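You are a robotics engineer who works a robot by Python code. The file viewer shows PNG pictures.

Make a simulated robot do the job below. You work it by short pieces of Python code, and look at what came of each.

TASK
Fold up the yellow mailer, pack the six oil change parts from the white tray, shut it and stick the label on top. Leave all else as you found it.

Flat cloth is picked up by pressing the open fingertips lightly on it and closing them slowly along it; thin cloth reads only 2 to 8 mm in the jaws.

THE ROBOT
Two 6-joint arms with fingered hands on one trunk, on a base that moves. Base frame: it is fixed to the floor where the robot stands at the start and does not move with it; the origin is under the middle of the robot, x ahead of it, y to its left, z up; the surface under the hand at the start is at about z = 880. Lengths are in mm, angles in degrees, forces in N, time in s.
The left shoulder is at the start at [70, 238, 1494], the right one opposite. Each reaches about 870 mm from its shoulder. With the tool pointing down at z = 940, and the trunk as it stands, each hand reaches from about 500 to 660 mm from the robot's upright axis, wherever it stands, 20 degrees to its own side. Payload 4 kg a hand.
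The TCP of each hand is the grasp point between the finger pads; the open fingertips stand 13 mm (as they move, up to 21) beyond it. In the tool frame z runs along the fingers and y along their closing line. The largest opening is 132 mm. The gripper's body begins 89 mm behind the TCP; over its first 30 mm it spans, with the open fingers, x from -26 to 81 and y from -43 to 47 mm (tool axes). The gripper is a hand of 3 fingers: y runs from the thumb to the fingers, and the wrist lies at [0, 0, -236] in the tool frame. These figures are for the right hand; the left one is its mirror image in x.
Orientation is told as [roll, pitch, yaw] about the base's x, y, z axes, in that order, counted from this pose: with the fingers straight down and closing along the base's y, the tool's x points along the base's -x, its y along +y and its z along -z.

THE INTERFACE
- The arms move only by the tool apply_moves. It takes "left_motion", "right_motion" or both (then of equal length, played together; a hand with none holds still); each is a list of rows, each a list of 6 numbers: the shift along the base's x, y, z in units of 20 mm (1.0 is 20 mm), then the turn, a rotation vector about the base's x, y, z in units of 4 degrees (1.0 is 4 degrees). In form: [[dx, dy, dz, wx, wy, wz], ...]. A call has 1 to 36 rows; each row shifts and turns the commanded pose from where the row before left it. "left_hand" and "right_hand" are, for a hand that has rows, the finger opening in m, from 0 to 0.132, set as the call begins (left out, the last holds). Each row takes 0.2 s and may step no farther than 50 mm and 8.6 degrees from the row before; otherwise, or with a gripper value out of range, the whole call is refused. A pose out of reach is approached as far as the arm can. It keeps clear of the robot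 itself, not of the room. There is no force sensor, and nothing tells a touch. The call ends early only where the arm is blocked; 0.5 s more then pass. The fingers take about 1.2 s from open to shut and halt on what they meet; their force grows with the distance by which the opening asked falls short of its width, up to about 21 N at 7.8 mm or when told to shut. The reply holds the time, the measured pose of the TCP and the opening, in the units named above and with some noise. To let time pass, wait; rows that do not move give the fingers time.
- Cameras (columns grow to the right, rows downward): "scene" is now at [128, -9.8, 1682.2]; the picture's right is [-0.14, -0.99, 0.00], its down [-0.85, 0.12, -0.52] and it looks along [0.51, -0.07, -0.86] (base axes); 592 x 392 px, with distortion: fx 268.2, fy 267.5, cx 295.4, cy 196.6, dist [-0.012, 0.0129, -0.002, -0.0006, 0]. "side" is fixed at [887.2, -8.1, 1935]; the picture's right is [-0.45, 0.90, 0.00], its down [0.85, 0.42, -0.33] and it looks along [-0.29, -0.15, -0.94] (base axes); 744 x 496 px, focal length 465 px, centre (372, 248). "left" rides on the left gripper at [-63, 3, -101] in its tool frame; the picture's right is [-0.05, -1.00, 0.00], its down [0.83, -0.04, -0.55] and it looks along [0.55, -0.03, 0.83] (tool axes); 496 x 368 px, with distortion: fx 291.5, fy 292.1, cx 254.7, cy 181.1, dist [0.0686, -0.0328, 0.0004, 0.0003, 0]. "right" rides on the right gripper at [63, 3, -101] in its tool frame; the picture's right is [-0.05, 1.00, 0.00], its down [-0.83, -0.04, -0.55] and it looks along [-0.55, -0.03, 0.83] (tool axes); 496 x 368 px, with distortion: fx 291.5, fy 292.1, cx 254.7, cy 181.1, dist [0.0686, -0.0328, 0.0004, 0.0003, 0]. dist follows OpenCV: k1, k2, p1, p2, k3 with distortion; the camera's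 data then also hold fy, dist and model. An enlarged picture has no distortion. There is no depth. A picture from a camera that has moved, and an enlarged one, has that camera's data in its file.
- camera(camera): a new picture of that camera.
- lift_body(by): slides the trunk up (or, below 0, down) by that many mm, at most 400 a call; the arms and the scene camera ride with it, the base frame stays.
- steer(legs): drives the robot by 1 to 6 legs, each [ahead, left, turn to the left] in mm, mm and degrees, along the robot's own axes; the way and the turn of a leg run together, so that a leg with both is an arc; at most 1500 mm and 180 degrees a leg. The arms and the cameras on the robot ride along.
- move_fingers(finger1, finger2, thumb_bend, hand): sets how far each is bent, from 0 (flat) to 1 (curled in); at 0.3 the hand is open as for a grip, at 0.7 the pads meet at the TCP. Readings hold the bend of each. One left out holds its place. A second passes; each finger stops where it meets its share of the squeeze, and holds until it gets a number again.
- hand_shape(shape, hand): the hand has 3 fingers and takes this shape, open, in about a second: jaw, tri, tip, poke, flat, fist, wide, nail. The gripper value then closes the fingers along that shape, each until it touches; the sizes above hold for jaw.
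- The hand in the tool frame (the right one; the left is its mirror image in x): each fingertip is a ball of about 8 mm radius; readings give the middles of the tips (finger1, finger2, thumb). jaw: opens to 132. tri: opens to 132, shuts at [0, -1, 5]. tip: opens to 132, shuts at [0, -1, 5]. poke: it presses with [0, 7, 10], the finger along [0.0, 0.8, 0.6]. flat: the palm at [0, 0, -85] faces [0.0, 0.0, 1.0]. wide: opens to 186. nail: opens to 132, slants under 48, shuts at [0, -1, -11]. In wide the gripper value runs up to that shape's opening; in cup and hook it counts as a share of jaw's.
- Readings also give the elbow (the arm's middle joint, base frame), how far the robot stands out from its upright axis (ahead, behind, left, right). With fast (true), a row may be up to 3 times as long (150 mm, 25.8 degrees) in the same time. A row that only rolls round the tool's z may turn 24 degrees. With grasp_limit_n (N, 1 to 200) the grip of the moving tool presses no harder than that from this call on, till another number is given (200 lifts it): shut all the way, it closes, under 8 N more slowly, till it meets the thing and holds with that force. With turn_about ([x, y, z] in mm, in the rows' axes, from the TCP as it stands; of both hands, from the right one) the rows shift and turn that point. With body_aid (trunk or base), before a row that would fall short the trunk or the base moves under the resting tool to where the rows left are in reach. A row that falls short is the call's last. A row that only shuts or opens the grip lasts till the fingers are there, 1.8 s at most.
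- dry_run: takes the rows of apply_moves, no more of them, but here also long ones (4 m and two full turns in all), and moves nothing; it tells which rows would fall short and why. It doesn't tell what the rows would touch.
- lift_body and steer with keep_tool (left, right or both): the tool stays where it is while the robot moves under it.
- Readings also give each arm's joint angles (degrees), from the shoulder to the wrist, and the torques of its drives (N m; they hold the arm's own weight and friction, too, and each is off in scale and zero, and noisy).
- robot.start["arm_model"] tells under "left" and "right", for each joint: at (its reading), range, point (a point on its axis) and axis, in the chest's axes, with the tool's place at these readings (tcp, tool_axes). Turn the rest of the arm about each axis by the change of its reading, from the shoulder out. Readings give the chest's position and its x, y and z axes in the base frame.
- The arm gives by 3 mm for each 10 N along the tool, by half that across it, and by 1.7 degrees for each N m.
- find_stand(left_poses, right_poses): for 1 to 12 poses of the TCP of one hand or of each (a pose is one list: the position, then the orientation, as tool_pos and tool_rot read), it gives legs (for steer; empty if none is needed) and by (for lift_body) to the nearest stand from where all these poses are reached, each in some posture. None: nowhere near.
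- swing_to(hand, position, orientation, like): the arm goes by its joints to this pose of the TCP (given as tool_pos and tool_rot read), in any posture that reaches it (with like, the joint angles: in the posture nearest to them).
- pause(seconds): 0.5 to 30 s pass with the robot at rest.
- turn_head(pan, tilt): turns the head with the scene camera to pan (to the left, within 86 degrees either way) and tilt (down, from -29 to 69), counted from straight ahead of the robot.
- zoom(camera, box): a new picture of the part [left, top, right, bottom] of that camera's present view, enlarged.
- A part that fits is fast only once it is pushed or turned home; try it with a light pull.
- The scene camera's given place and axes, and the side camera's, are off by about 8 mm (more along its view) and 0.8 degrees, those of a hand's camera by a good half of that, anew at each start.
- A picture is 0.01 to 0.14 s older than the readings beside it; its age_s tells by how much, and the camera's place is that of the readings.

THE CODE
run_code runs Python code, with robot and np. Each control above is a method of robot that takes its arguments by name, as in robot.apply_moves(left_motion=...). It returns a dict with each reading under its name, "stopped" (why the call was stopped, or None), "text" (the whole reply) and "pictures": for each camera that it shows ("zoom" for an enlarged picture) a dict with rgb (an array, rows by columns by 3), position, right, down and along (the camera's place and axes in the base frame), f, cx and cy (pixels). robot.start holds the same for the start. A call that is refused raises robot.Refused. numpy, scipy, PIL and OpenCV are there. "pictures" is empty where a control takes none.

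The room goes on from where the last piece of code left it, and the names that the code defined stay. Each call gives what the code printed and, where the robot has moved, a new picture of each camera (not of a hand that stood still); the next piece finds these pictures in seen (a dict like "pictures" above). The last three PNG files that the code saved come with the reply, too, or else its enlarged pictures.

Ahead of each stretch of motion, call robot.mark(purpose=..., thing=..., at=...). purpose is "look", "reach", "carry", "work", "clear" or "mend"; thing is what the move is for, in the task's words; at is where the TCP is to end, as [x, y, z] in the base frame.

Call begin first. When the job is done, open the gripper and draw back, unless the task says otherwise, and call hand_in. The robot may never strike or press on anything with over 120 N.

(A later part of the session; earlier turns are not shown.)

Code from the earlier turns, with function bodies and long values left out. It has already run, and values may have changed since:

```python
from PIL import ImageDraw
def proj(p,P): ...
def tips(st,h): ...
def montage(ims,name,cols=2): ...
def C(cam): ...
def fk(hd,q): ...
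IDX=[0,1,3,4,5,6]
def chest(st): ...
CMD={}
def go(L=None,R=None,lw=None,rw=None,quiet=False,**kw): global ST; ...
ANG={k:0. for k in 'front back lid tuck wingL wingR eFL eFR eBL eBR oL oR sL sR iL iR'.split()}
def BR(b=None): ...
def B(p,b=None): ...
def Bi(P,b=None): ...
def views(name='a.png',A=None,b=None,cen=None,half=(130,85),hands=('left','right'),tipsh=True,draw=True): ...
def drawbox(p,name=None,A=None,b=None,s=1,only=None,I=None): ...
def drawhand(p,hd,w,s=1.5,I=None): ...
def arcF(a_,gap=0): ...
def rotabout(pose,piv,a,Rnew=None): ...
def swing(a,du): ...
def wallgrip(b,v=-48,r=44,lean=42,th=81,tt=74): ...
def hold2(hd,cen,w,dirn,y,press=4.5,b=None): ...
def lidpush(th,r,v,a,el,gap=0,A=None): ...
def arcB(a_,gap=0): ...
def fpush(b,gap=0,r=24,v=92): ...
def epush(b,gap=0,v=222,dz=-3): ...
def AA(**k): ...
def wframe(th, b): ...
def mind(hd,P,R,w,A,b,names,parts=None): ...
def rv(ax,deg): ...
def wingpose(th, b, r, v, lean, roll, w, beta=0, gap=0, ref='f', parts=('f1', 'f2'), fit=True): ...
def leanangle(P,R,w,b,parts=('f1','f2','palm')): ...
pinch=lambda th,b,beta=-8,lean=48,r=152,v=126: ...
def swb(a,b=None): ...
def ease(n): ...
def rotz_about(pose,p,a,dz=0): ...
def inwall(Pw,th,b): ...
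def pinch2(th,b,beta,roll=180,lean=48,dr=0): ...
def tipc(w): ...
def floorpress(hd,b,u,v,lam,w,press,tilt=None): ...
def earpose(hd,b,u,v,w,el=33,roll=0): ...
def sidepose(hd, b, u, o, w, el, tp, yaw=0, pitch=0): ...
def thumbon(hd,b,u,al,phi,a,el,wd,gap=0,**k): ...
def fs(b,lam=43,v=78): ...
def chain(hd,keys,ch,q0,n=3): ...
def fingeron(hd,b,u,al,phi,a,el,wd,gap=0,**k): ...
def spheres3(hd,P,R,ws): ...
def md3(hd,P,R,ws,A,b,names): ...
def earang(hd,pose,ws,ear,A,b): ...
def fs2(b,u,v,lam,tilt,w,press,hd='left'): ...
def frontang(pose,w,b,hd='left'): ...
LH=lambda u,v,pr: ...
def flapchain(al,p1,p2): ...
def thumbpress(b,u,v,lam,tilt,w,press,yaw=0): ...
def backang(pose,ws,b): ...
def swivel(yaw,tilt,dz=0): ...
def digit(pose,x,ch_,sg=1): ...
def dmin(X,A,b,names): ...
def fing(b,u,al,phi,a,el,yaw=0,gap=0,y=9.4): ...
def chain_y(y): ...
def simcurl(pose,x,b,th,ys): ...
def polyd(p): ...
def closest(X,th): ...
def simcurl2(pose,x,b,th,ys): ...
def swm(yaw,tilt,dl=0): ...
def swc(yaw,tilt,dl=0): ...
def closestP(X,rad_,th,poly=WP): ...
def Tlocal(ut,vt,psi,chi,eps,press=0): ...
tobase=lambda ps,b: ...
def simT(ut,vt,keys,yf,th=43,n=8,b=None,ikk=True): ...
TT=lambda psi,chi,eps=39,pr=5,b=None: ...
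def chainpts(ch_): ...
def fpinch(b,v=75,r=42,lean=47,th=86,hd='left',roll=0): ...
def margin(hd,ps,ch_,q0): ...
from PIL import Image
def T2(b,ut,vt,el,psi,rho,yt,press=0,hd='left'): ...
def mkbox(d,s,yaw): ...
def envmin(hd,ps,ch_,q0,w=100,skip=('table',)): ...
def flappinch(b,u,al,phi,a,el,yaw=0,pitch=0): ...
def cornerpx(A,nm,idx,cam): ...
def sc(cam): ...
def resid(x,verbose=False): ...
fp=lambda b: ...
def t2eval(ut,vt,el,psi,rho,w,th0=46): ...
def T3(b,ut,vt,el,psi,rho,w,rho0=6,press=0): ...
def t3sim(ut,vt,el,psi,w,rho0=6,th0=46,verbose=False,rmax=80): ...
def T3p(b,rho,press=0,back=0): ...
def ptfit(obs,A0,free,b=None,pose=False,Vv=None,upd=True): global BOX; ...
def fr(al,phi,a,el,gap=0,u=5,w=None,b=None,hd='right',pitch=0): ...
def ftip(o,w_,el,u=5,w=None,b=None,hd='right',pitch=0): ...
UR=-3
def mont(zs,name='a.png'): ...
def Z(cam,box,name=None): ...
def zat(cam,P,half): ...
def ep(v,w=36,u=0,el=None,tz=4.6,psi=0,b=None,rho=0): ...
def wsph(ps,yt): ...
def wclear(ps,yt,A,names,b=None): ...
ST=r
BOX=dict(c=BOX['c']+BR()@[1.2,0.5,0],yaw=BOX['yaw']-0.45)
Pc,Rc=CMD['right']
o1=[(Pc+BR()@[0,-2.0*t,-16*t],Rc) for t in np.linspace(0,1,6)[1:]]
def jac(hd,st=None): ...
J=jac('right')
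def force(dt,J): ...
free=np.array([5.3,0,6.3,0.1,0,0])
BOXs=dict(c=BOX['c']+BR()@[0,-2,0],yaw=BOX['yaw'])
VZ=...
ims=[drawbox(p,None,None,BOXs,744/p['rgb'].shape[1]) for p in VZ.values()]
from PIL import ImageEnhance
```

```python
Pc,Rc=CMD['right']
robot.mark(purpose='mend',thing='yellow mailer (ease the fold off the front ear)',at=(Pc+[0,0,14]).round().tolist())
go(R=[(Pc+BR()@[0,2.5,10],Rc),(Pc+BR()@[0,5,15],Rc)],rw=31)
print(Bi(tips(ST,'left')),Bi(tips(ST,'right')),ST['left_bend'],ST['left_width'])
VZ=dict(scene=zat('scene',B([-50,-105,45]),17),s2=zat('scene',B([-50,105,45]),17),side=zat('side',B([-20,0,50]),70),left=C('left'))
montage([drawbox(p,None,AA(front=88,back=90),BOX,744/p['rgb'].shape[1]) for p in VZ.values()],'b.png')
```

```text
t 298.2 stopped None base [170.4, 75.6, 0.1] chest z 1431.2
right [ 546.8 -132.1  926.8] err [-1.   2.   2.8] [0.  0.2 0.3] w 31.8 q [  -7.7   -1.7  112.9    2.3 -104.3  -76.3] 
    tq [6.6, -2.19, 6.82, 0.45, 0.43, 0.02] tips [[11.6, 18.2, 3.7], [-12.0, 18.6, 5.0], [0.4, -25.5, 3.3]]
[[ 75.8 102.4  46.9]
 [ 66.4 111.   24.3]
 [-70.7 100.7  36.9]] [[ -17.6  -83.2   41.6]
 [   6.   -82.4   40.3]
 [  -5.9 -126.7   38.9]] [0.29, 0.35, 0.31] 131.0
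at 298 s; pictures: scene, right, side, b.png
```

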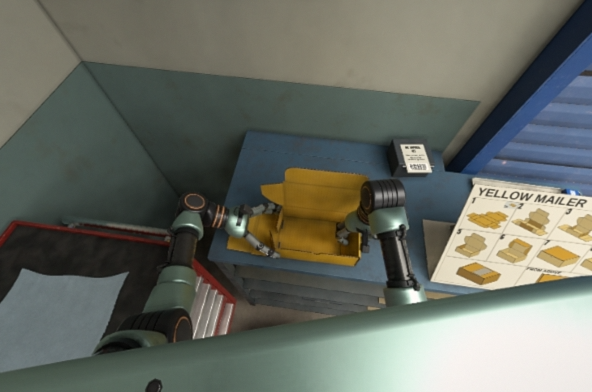

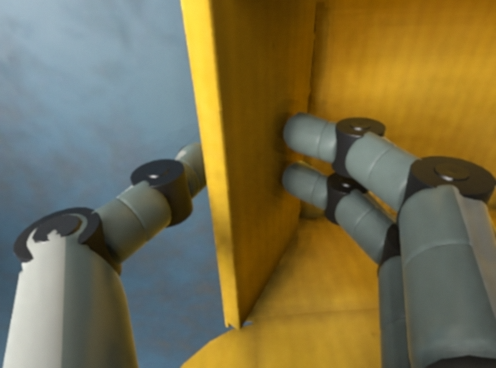

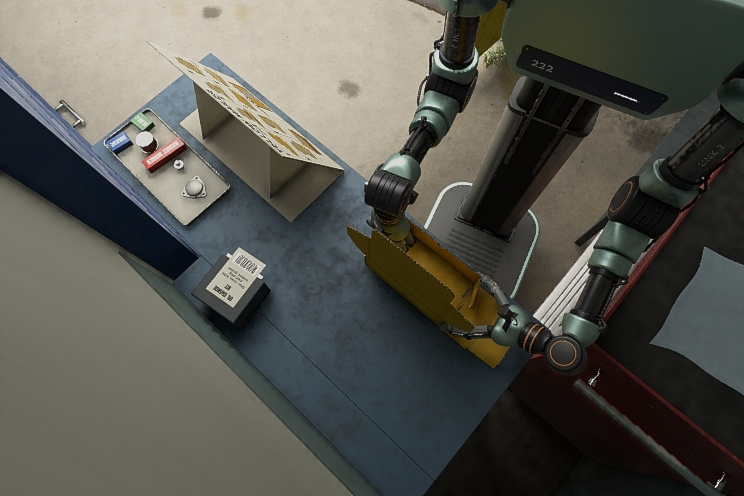

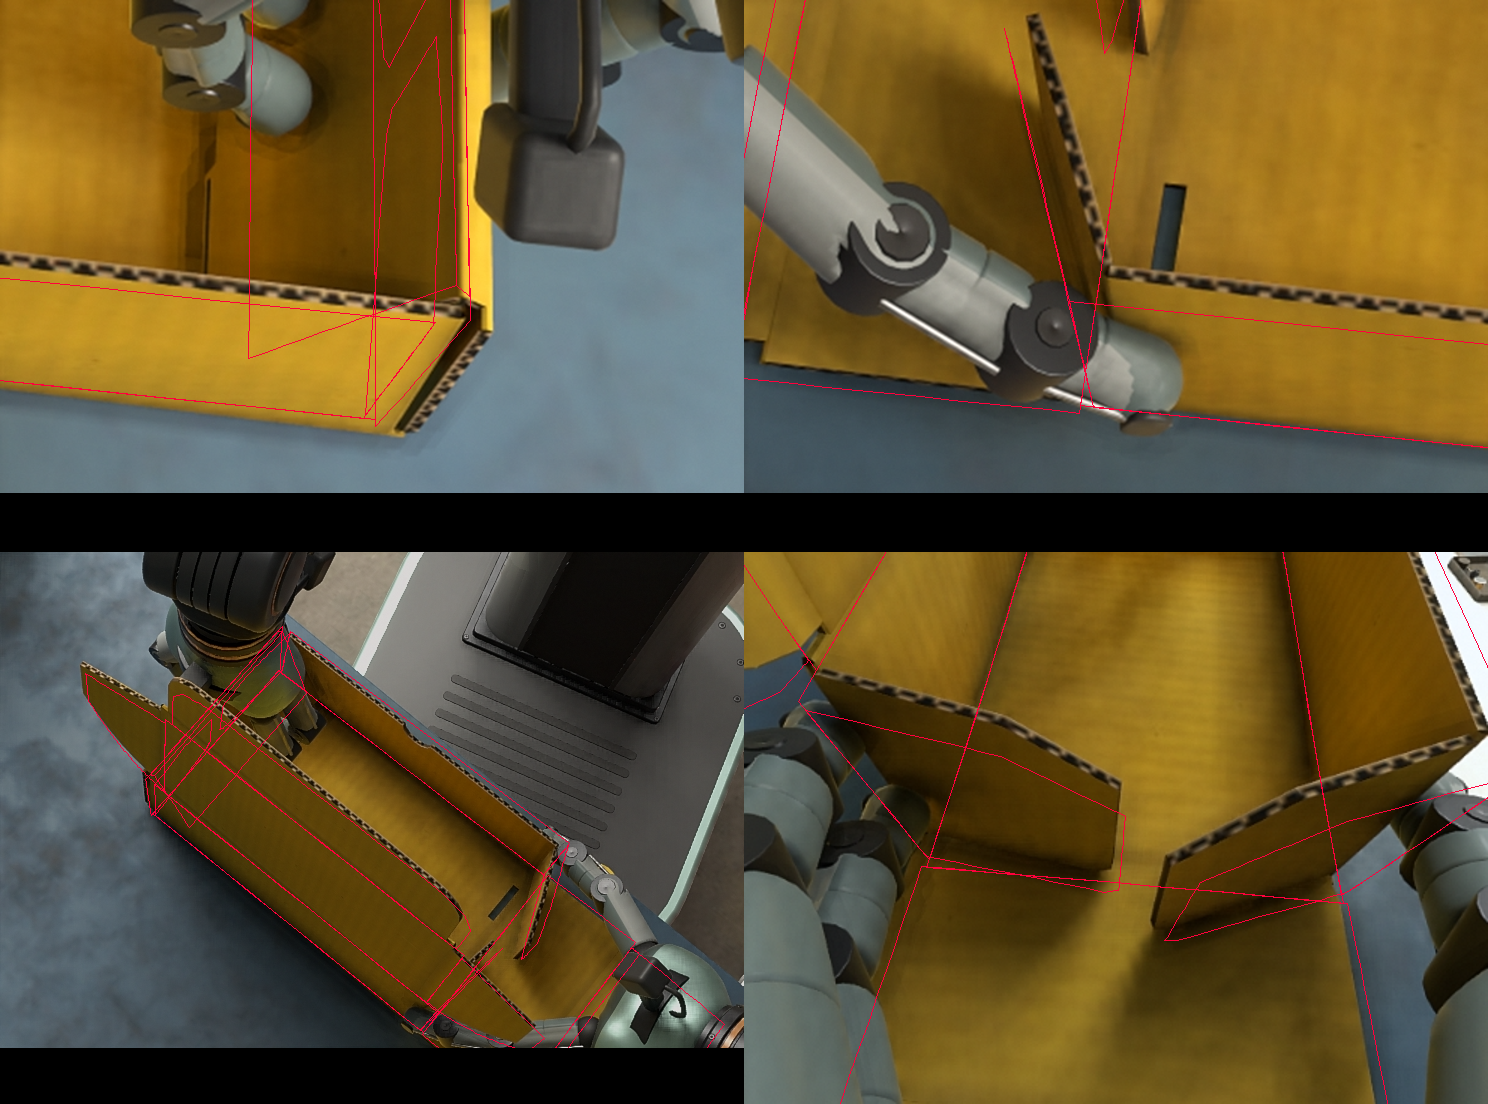

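```python
BOX=dict(c=BOX['c']+BR()@[1.5,-5,0],yaw=BOX['yaw']-0.8);ANG.update(front=92,back=90)
Pc,Rc=CMD['right']
robot.mark(purpose='work',thing='yellow mailer (press the right inner wall out against the ears)',at=(Pc+BR()@[0,-9,-4]).round().tolist())
go(R=[(Pc+BR()@[0,-4,-2],Rc),(Pc+BR()@[0,-7.5,-3.5],Rc),(Pc+BR()@[0,-9,-4],Rc)],rw=0)
print(Bi(tips(ST,'left')),Bi(tips(ST,'right')),ST['right_bend'])
ANG.update(oR=90,sR=70,iR=105)
V=views('a.png',cen=B([0,-100,35]),half=(55,36),draw=False)
```

```text
t 299.5 stopped None base [170.4, 75.6, 0.1] chest z 1431.5
right [ 542.9 -141.8  922.2] err [-2.6  1.   2.2] [0.1 0.1 0.3] w 23.1 q [  -8.5    0.4  112.8    4.6 -103.3  -75.5] 
    tq [5.79, 0.22, 6.98, 0.03, 0.05, -0.08] tips [[12.4, 15.5, 4.1], [-11.9, 13.7, 5.5], [0.0, -22.0, 3.1]]
[[ 70.9 106.9  46.4]
 [ 65.5 116.2  24.4]
 [-76.7 103.1  37.1]] [[ -20.   -91.5   36.4]
 [   4.3  -92.5   34.9]
 [  -6.6 -128.6   34.7]] [0.66, 0.67, 0.61]
at 300 s; pictures: scene, right, left, side, a.png
```

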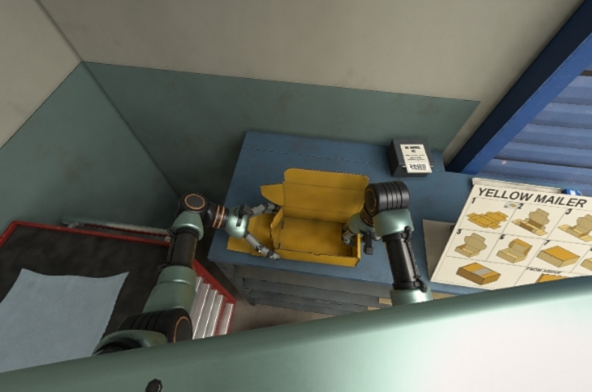

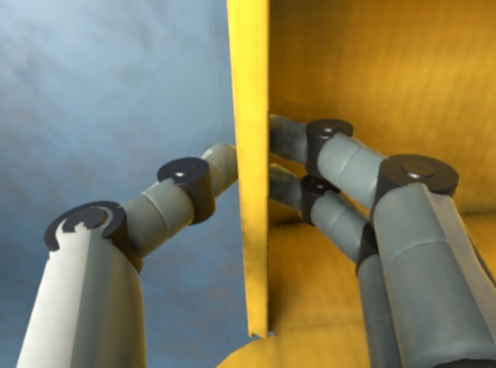

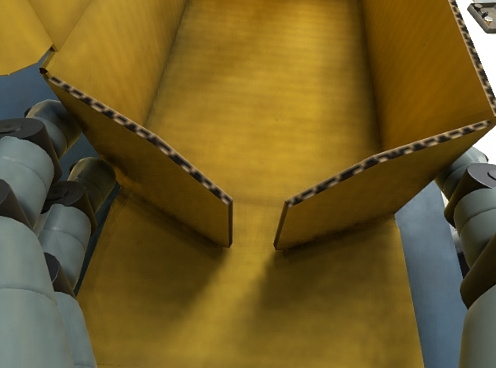

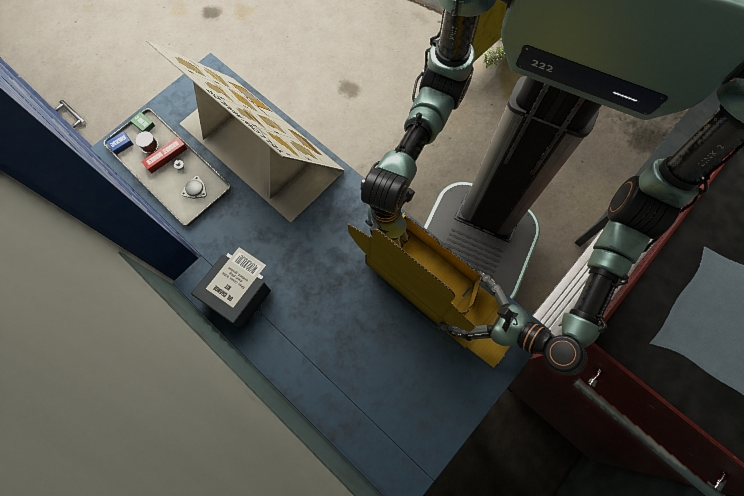

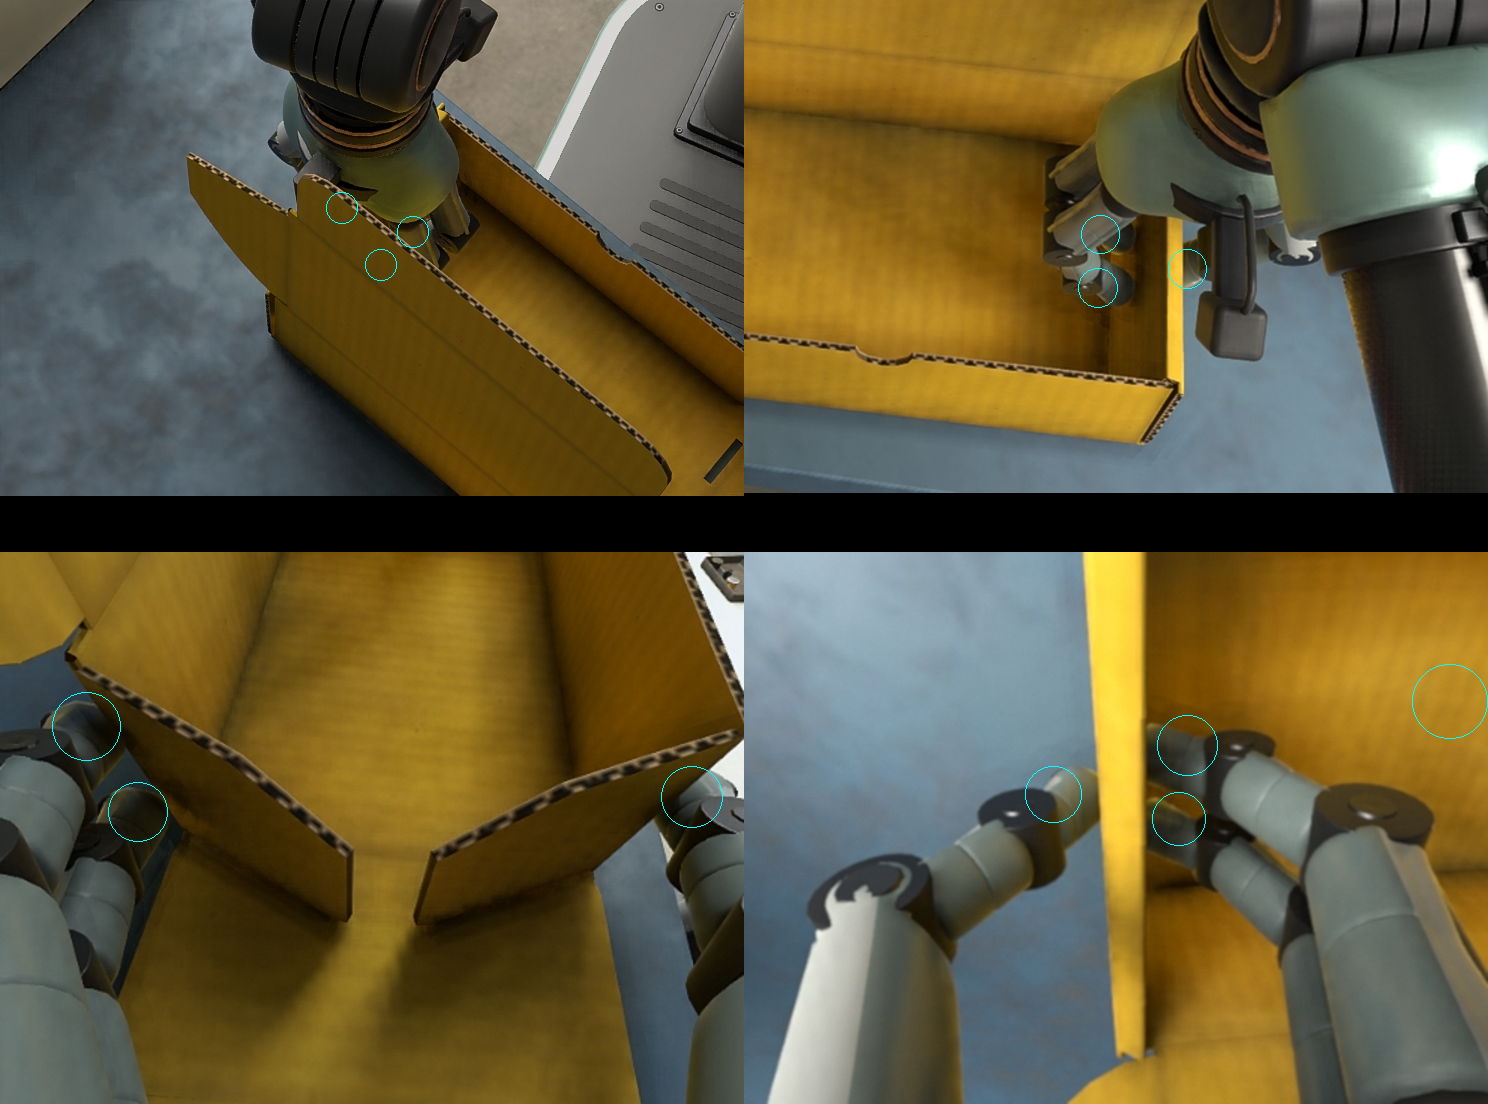

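```python
ANG.update(oR=90,sR=90,iR=90,eFR=90,eBR=90,eBL=66,eFL=70,front=91,back=91)
VZ=dict(scene=zat('scene',B([-35,-105,30]),17),s2=zat('scene',B([45,-95,15]),17),right=zat('right',B([64,-112,66]),35),r2=zat('right',B([30,-100,0]),70))
montage([ImageEnhance.Brightness(Image.fromarray(z['rgb']).resize((744,int(744*z['rgb'].shape[0]/z['rgb'].shape[1])),Image.BICUBIC)).enhance(1.4) for z in VZ.values()],'a.png')
V=views('b.png',cen=B([0,0,40]),half=(115,75),tipsh=False)
```

```text
at 301 s; pictures: a.png, b.png
```

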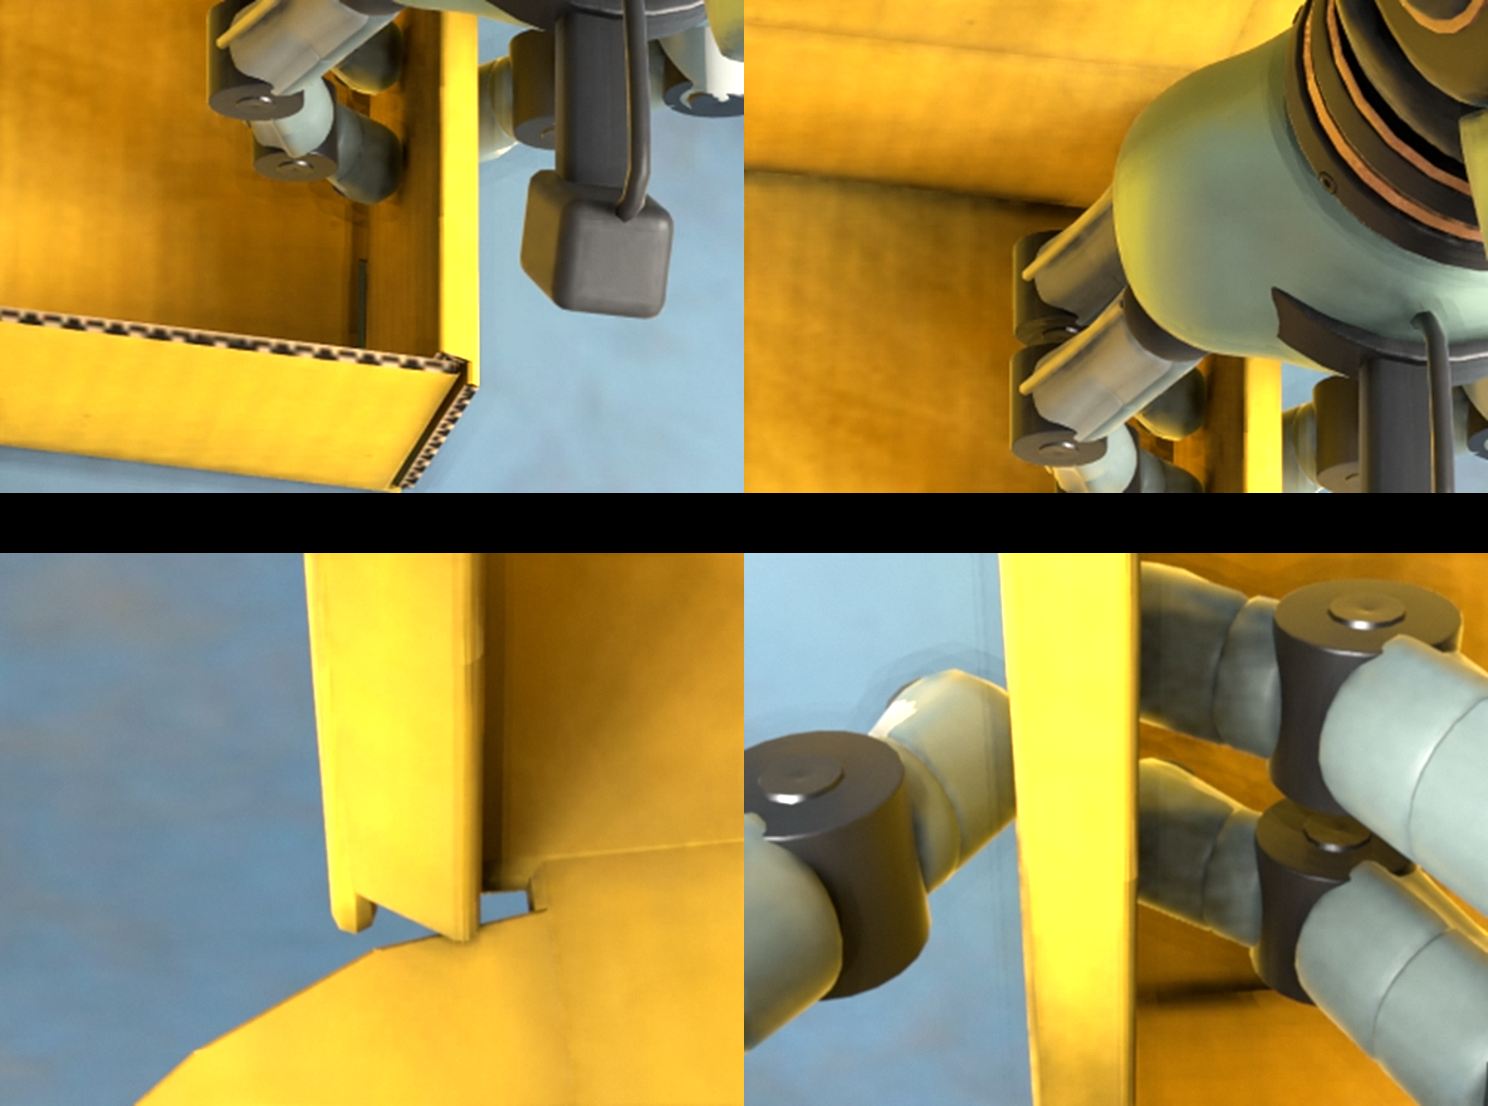

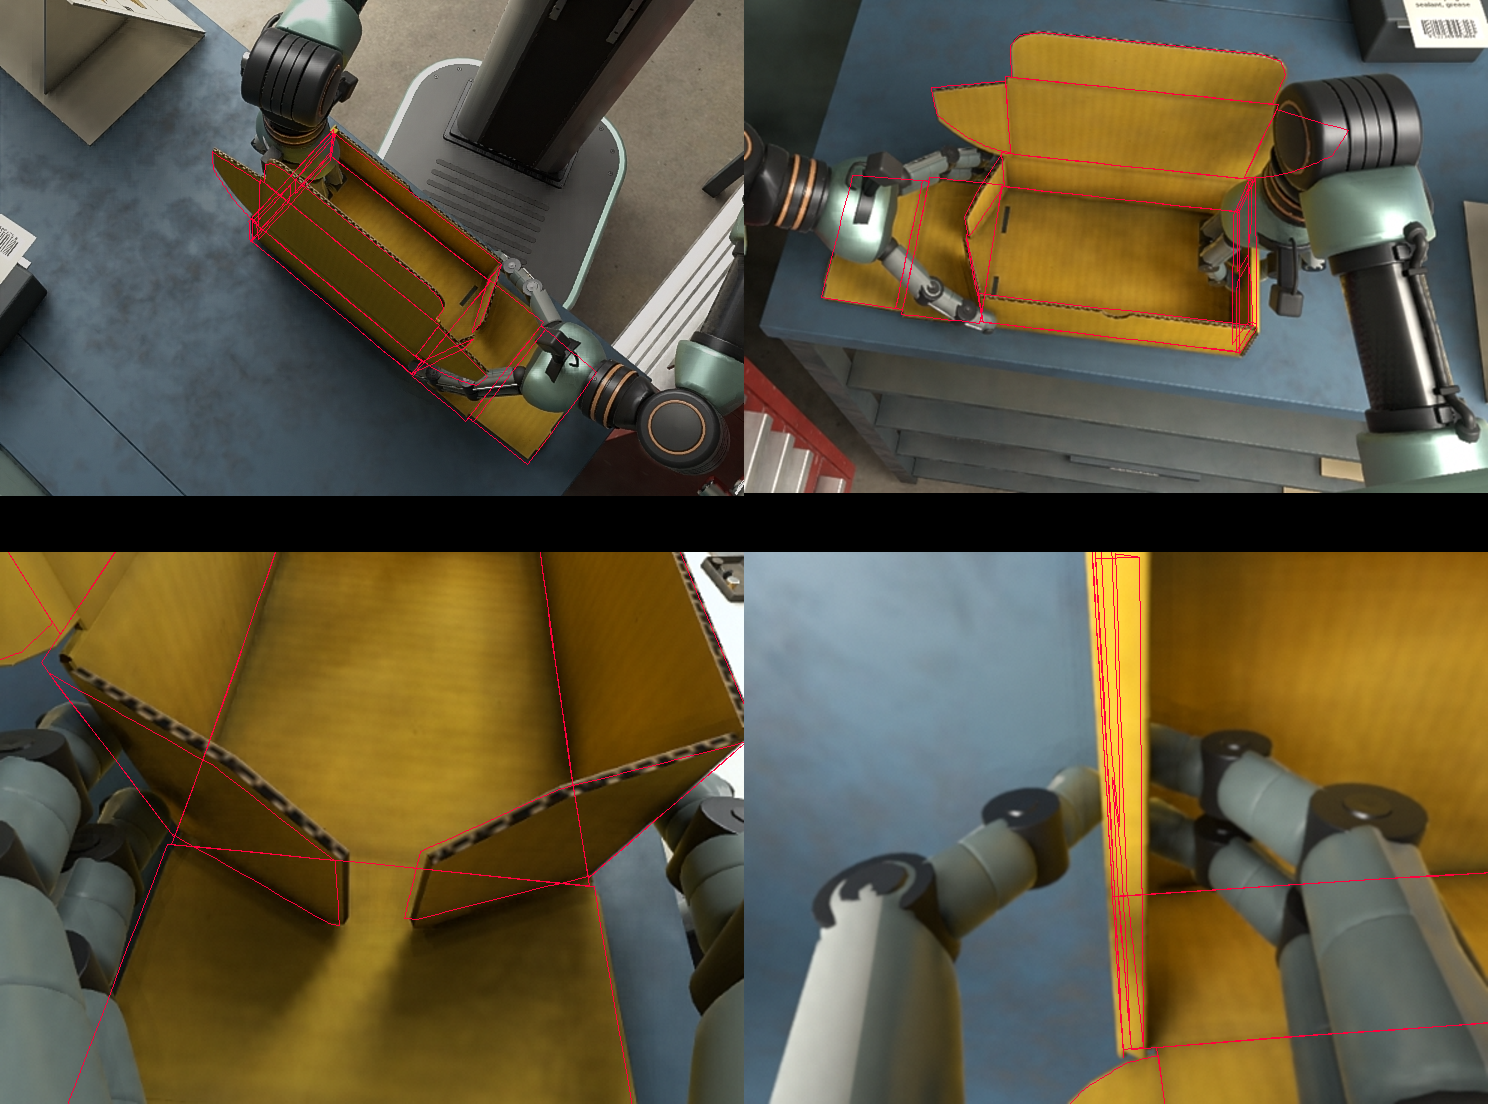

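```python
p=zat('right',B([64,-111,69]),16);sc_=744/p['rgb'].shape[1]
I=Image.fromarray(p['rgb']).resize((744,int(p['rgb'].shape[0]*sc_)),Image.BICUBIC)
D=ImageDraw.Draw(I)
for v_ in range(-120,-101,2):
    a_,b_=[(proj(p,B([64,v_,w_]))+.5)*sc_ for w_ in(62,78)];D.line([*a_,*b_],fill=(255,0,0) if v_%10==0 else (0,160,255))
for w_ in range(62,79,2):
    a_,b_=[(proj(p,B([64,v_,w_]))+.5)*sc_ for v_ in(-120,-102)];D.line([*a_,*b_],fill=(255,0,0) if w_%10==0 else (0,160,255))
I0=ImageEnhance.Contrast(Image.fromarray(p['rgb']).resize(I.size,Image.BICUBIC)).enhance(1.6)
p2=zat('scene',B([-35,-106,2]),9);p3=zat('scene',B([-64,-110,68]),9)
montage([I,I0]+[ImageEnhance.Brightness(Image.fromarray(z['rgb']).resize((744,492),Image.BICUBIC)).enhance(e_) for z,e_ in((p2,2.2),(p3,1.1))],'a.png')
```

```text
at 301 s; pictures: a.png
```

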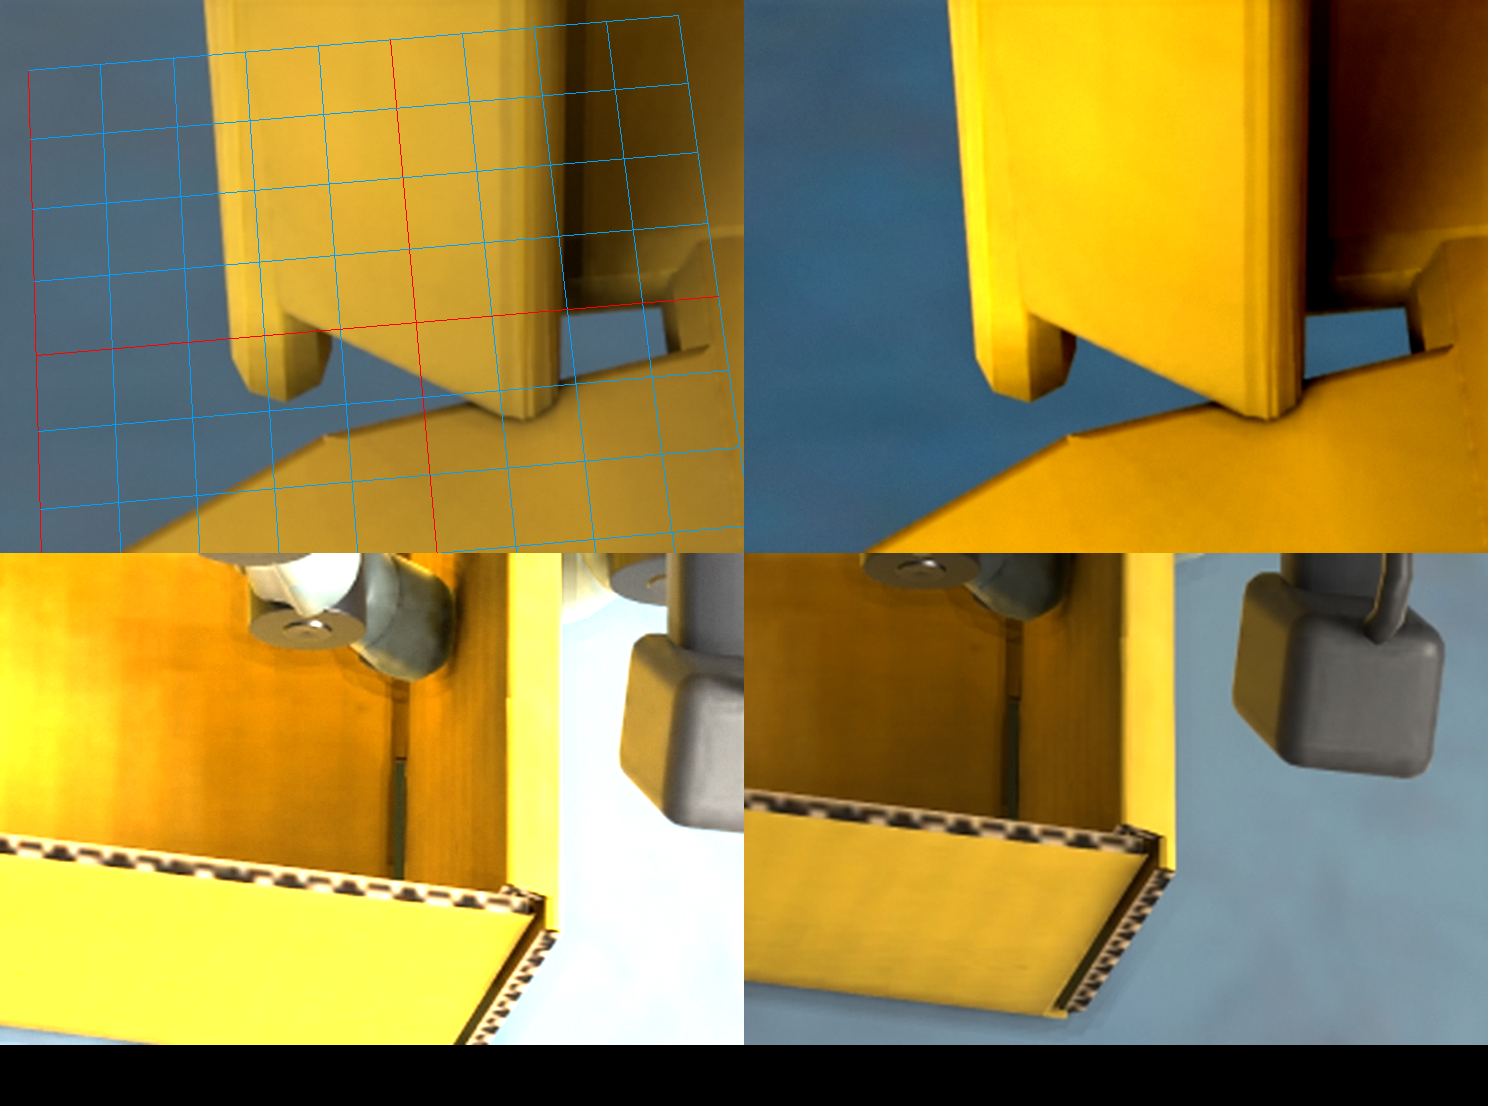

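```python
Pc,Rc=CMD['right'];PR_hold=(Pc.copy(),Rc.copy())
robot.mark(purpose='work',thing='yellow mailer (press the right side wall down till the tabs click)',at=(Pc-[0,0,4]).round().tolist())
go(R=[(Pc+BR()@[0,-2*t,-17*t],Rc) for t in(.25,.5,.75,1)])
J=jac('right');print('force',force(np.array(ST['right_joint torques'])[IDX]-free,J))
print(Bi(tips(ST,'right')),ST['right_bend'])
def striplook():
    p=zat('right',B([64,-111,69]),16);sc_=744/p['rgb'].shape[1]
    I=Image.fromarray(p['rgb']).resize((744,int(p['rgb'].shape[0]*sc_)),Image.BICUBIC);D=ImageDraw.Draw(I)
    for v_ in range(-120,-101,2):
        a_,b_=[(proj(p,B([64,v_,w_]))+.5)*sc_ for w_ in(62,78)];D.line([*a_,*b_],fill=(255,0,0) if v_%10==0 else (0,160,255))
    for w_ in range(62,79,2):
        a_,b_=[(proj(p,B([64,v_,w_]))+.5)*sc_ for v_ in(-120,-102)];D.line([*a_,*b_],fill=(255,0,0) if w_%10==0 else (0,160,255))
    p2=zat('scene',B([-35,-106,20]),12)
    montage([I,ImageEnhance.Brightness(Image.fromarray(p2['rgb']).resize((744,492),Image.BICUBIC)).enhance(1.7)],'a.png')
striplook()
```

```text
t 301.9 stopped None base [170.4, 75.6, 0.1] chest z 1431.0
right [ 542.2 -143.6  917.4] err [-2.8  1.1 14.4] [-0.1 -0.5  0.4] w 11.7 q [  -8.6    0.9  111.7    4.8 -101.7  -75.5] 
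    tq [-1.61, -0.98, -2.17, 0.07, 1.11, -0.06] tips [[12.3, 7.4, 4.2], [-12.4, 5.5, 3.0], [-0.2, -13.9, 2.0]]
force [-3.6 -3.7 29.7]
[[ -19.9 -101.5   30.8]
 [   4.8 -102.8   32.1]
 [  -6.8 -122.6   31.6]] [0.71, 0.71, 0.65]
at 302 s; pictures: scene, right, side, a.png
```

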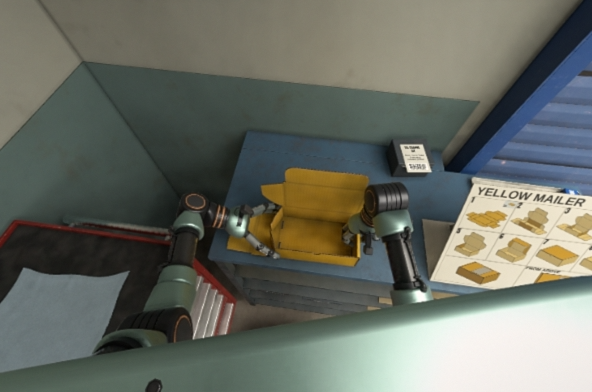

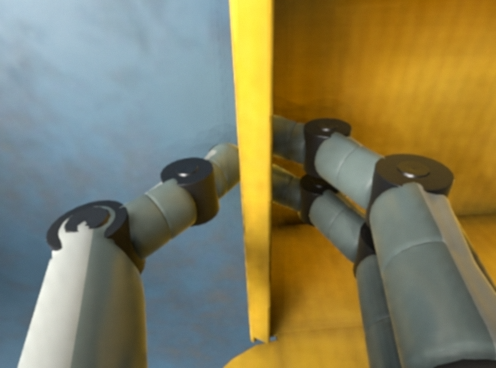

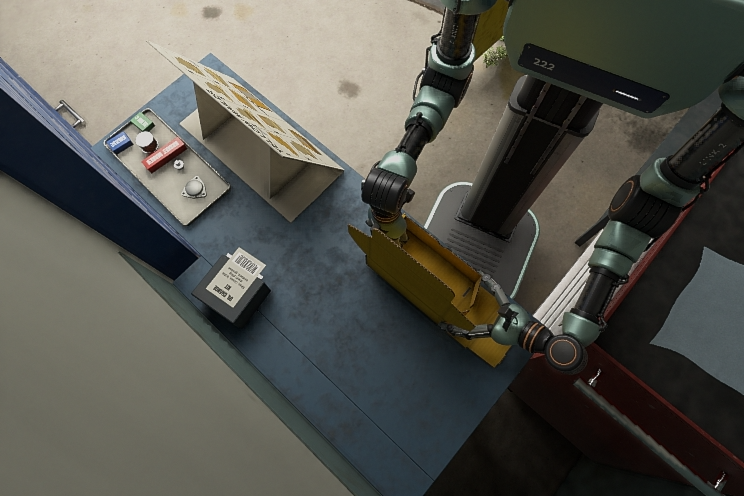

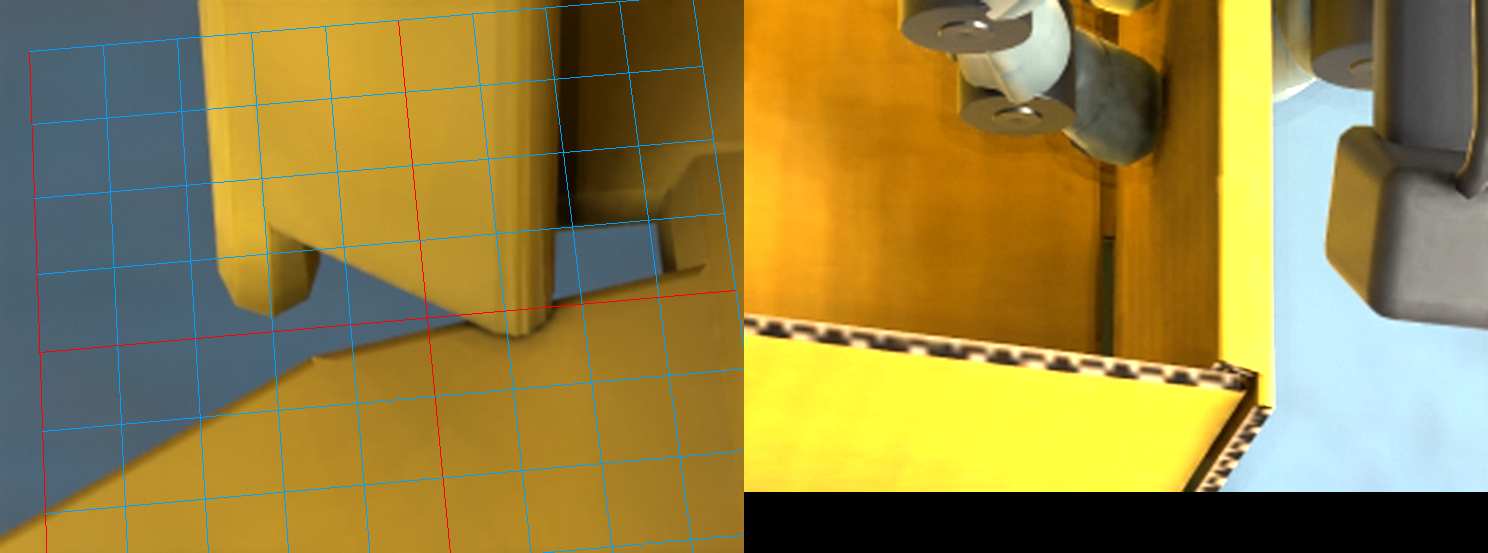

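```python
Pc,Rc=CMD['right']
go(R=[(Pc+BR()@[0,0,-10*t],Rc) for t in(.35,.7,1)])
J=jac('right');print('force',force(np.array(ST['right_joint torques'])[IDX]-free,J))
print(Bi(tips(ST,'right')),ST['right_bend'])
striplook()
```

```text
t 303.0 stopped None base [170.4, 75.6, 0.1] chest z 1430.9
right [ 543.9 -142.7  907.1] err [-1.1  2.  14.1] [-0.  -0.6  0.4] w 12.1 q [ -8.8   1.1 110.1   5.1 -99.8 -75.5] 
    tq [-2.42, -0.05, -3.37, 0.0, 0.6, -0.08] tips [[12.3, 7.4, 4.2], [-13.0, 5.9, 3.6], [-0.2, -12.8, 1.7]]
force [-3.5 -2.  32.3]
[[ -18.5 -100.2   20.5]
 [   6.8 -101.    21.3]
 [  -5.4 -120.2   21.7]] [0.71, 0.71, 0.65]
at 303 s; pictures: scene, right, side, a.png
```

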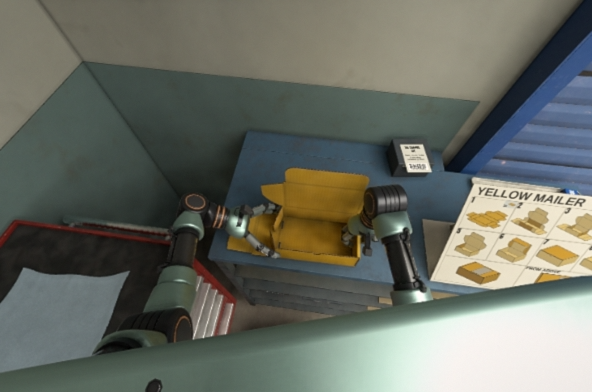

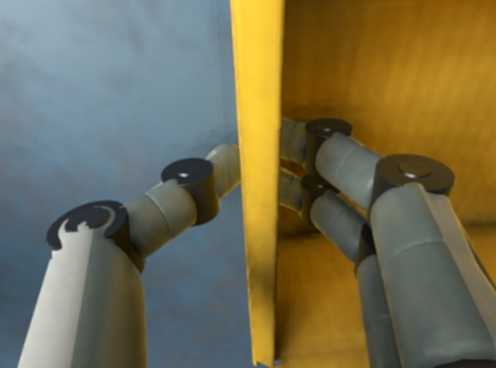

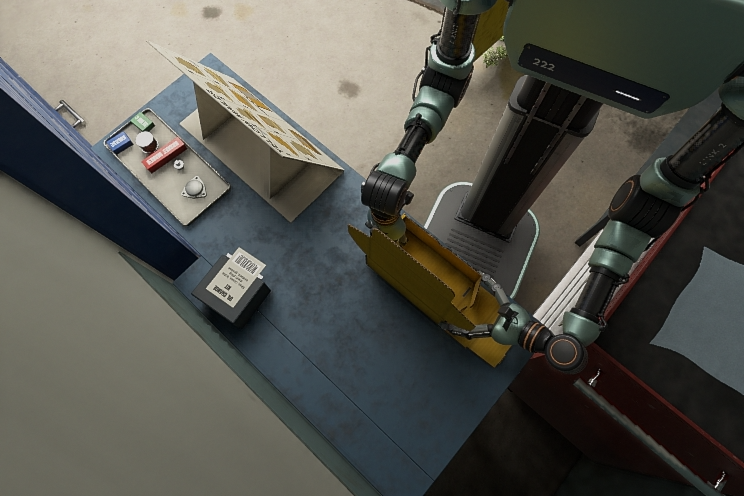

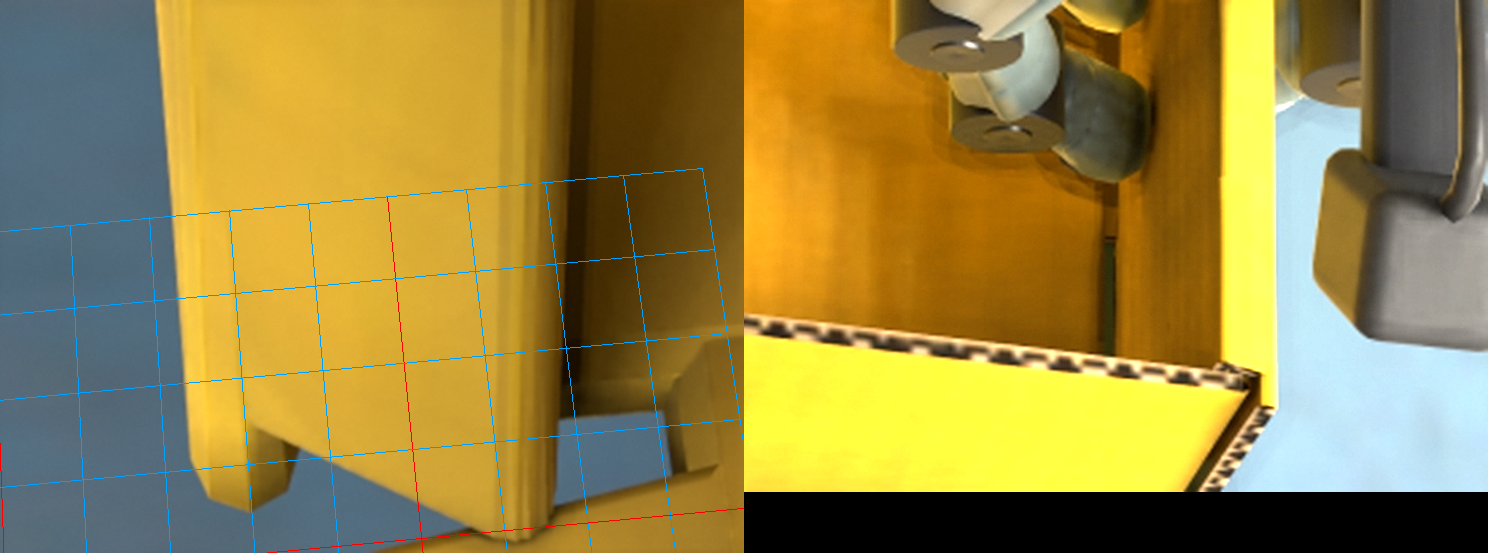

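```python
def tpose(o,w_,el,w,u=None,hd='right',b=None,pitch=0):
    y,zz=tipc(w);return sidepose(hd,b or BOX,UR if u is None else u,o,w_,el,(0,-y,zz),pitch=pitch)
def tipsof(ps,w,b=None):
    y,zz=tipc(w);return Bi(ps[0]+ps[1]@[0,y,zz],b).round(1),Bi(ps[0]+ps[1]@[0,-y,zz],b).round(1)
ch_=chest(ST);qR=np.array(ST['right_joint angles'])
UR=-4
for o,w_,el,w in[(124,30,84,30),(124,36,80,30),(125,44,72,56),(125,52,64,56),(125,60,56,56),(124,66,52,10),(124,56,54,10)]:
    ps=tpose(o,w_,el,w);print(o,w_,el,w,*tipsof(ps,w),envmin('right',ps,ch_,qR,w)[:4],mind('right',*ps,w,AA(),BOX,['wingR','lid','tuck','front']))
print(Bi(CMD['right'][0]),Bi(ST['right_tool_pos']))
```

```text
124 30 84 30 [ -4.  -77.3  34.9] [  -4. -124.   30.] (11, 153, 'sign', 'wrist') (19.0, 'wingR', 'lamp', 45)
124 36 80 30 [ -4.  -77.7  44.2] [  -4. -124.   36.] (14, 138, 'sign', 'wrist') (18.8, 'wingR', 'lamp', 45)
125 44 72 56 [ -4.  -55.6  66.6] [  -4. -125.   44.] (17, 119, 'sign', 'wrist') (18.4, 'wingR', 'lamp', 45)
125 52 64 56 [ -4.  -59.4  84. ] [  -4. -125.   52.] (24, 89, 'sign', 'wrist') (19.6, 'wingR', 'lamp', 45)
125 60 56 56 [ -4.  -64.5 100.8] [  -4. -125.   60.] (31, 60, 'sign', 'wrist') (22.9, 'wingR', 'lamp', 45)
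124 66 52 10 [  -4.  -102.7   82.6] [  -4. -124.   66.] (34, 30, 'sign', 'wrist') (29.7, 'wingR', 'lamp', 45)
124 56 54 10 [  -4.  -102.2   71.9] [  -4. -124.   56.] (35, 34, 'sign', 'wrist') (27.0, 'wingR', 'lamp', 45)
[  -4.4 -109.2   10.2] [  -6.  -107.5   24.3]
at 303 s; pictures: none, as the robot has not moved
```

```python
Pc,Rc=CMD['right']
robot.mark(purpose='mend',thing='yellow mailer (regrip to press the top of the right wall)',at=tpose(125,60,56,56)[0].round().tolist())
go(R=[(Pc+BR()@[0,1,7],Rc),(Pc+BR()@[0,2,12],Rc)],quiet=True)
go(R=[tpose(124.5,23,85,28),tpose(124,28,84,28)],rw=28)
print(Bi(tips(ST,'right')),ST['right_bend'])
V=views('a.png',cen=B([0,-100,35]),half=(55,36),draw=False,hands=('right',))
```

```text
t 305.2 stopped None base [170.4, 75.6, 0.1] chest z 1430.5
right [ 546.  -137.4  920.7] err [-1.2  0.5  3.3] [-0.1  0.   0.3] w 27.4 q [  -8.5    1.1  112.4    6.9 -102.2  -73.6] 
    tq [7.25, 0.3, 6.9, 0.06, 0.15, 0.03] tips [[12.3, 16.9, 5.3], [-11.6, 17.2, 5.0], [0.1, -24.4, 2.5]]
[[ -17.7  -84.6   34.4]
 [   6.2  -84.2   34.7]
 [  -5.3 -125.9   32.9]] [0.65, 0.65, 0.6]
at 306 s; pictures: scene, right, side, a.png
```

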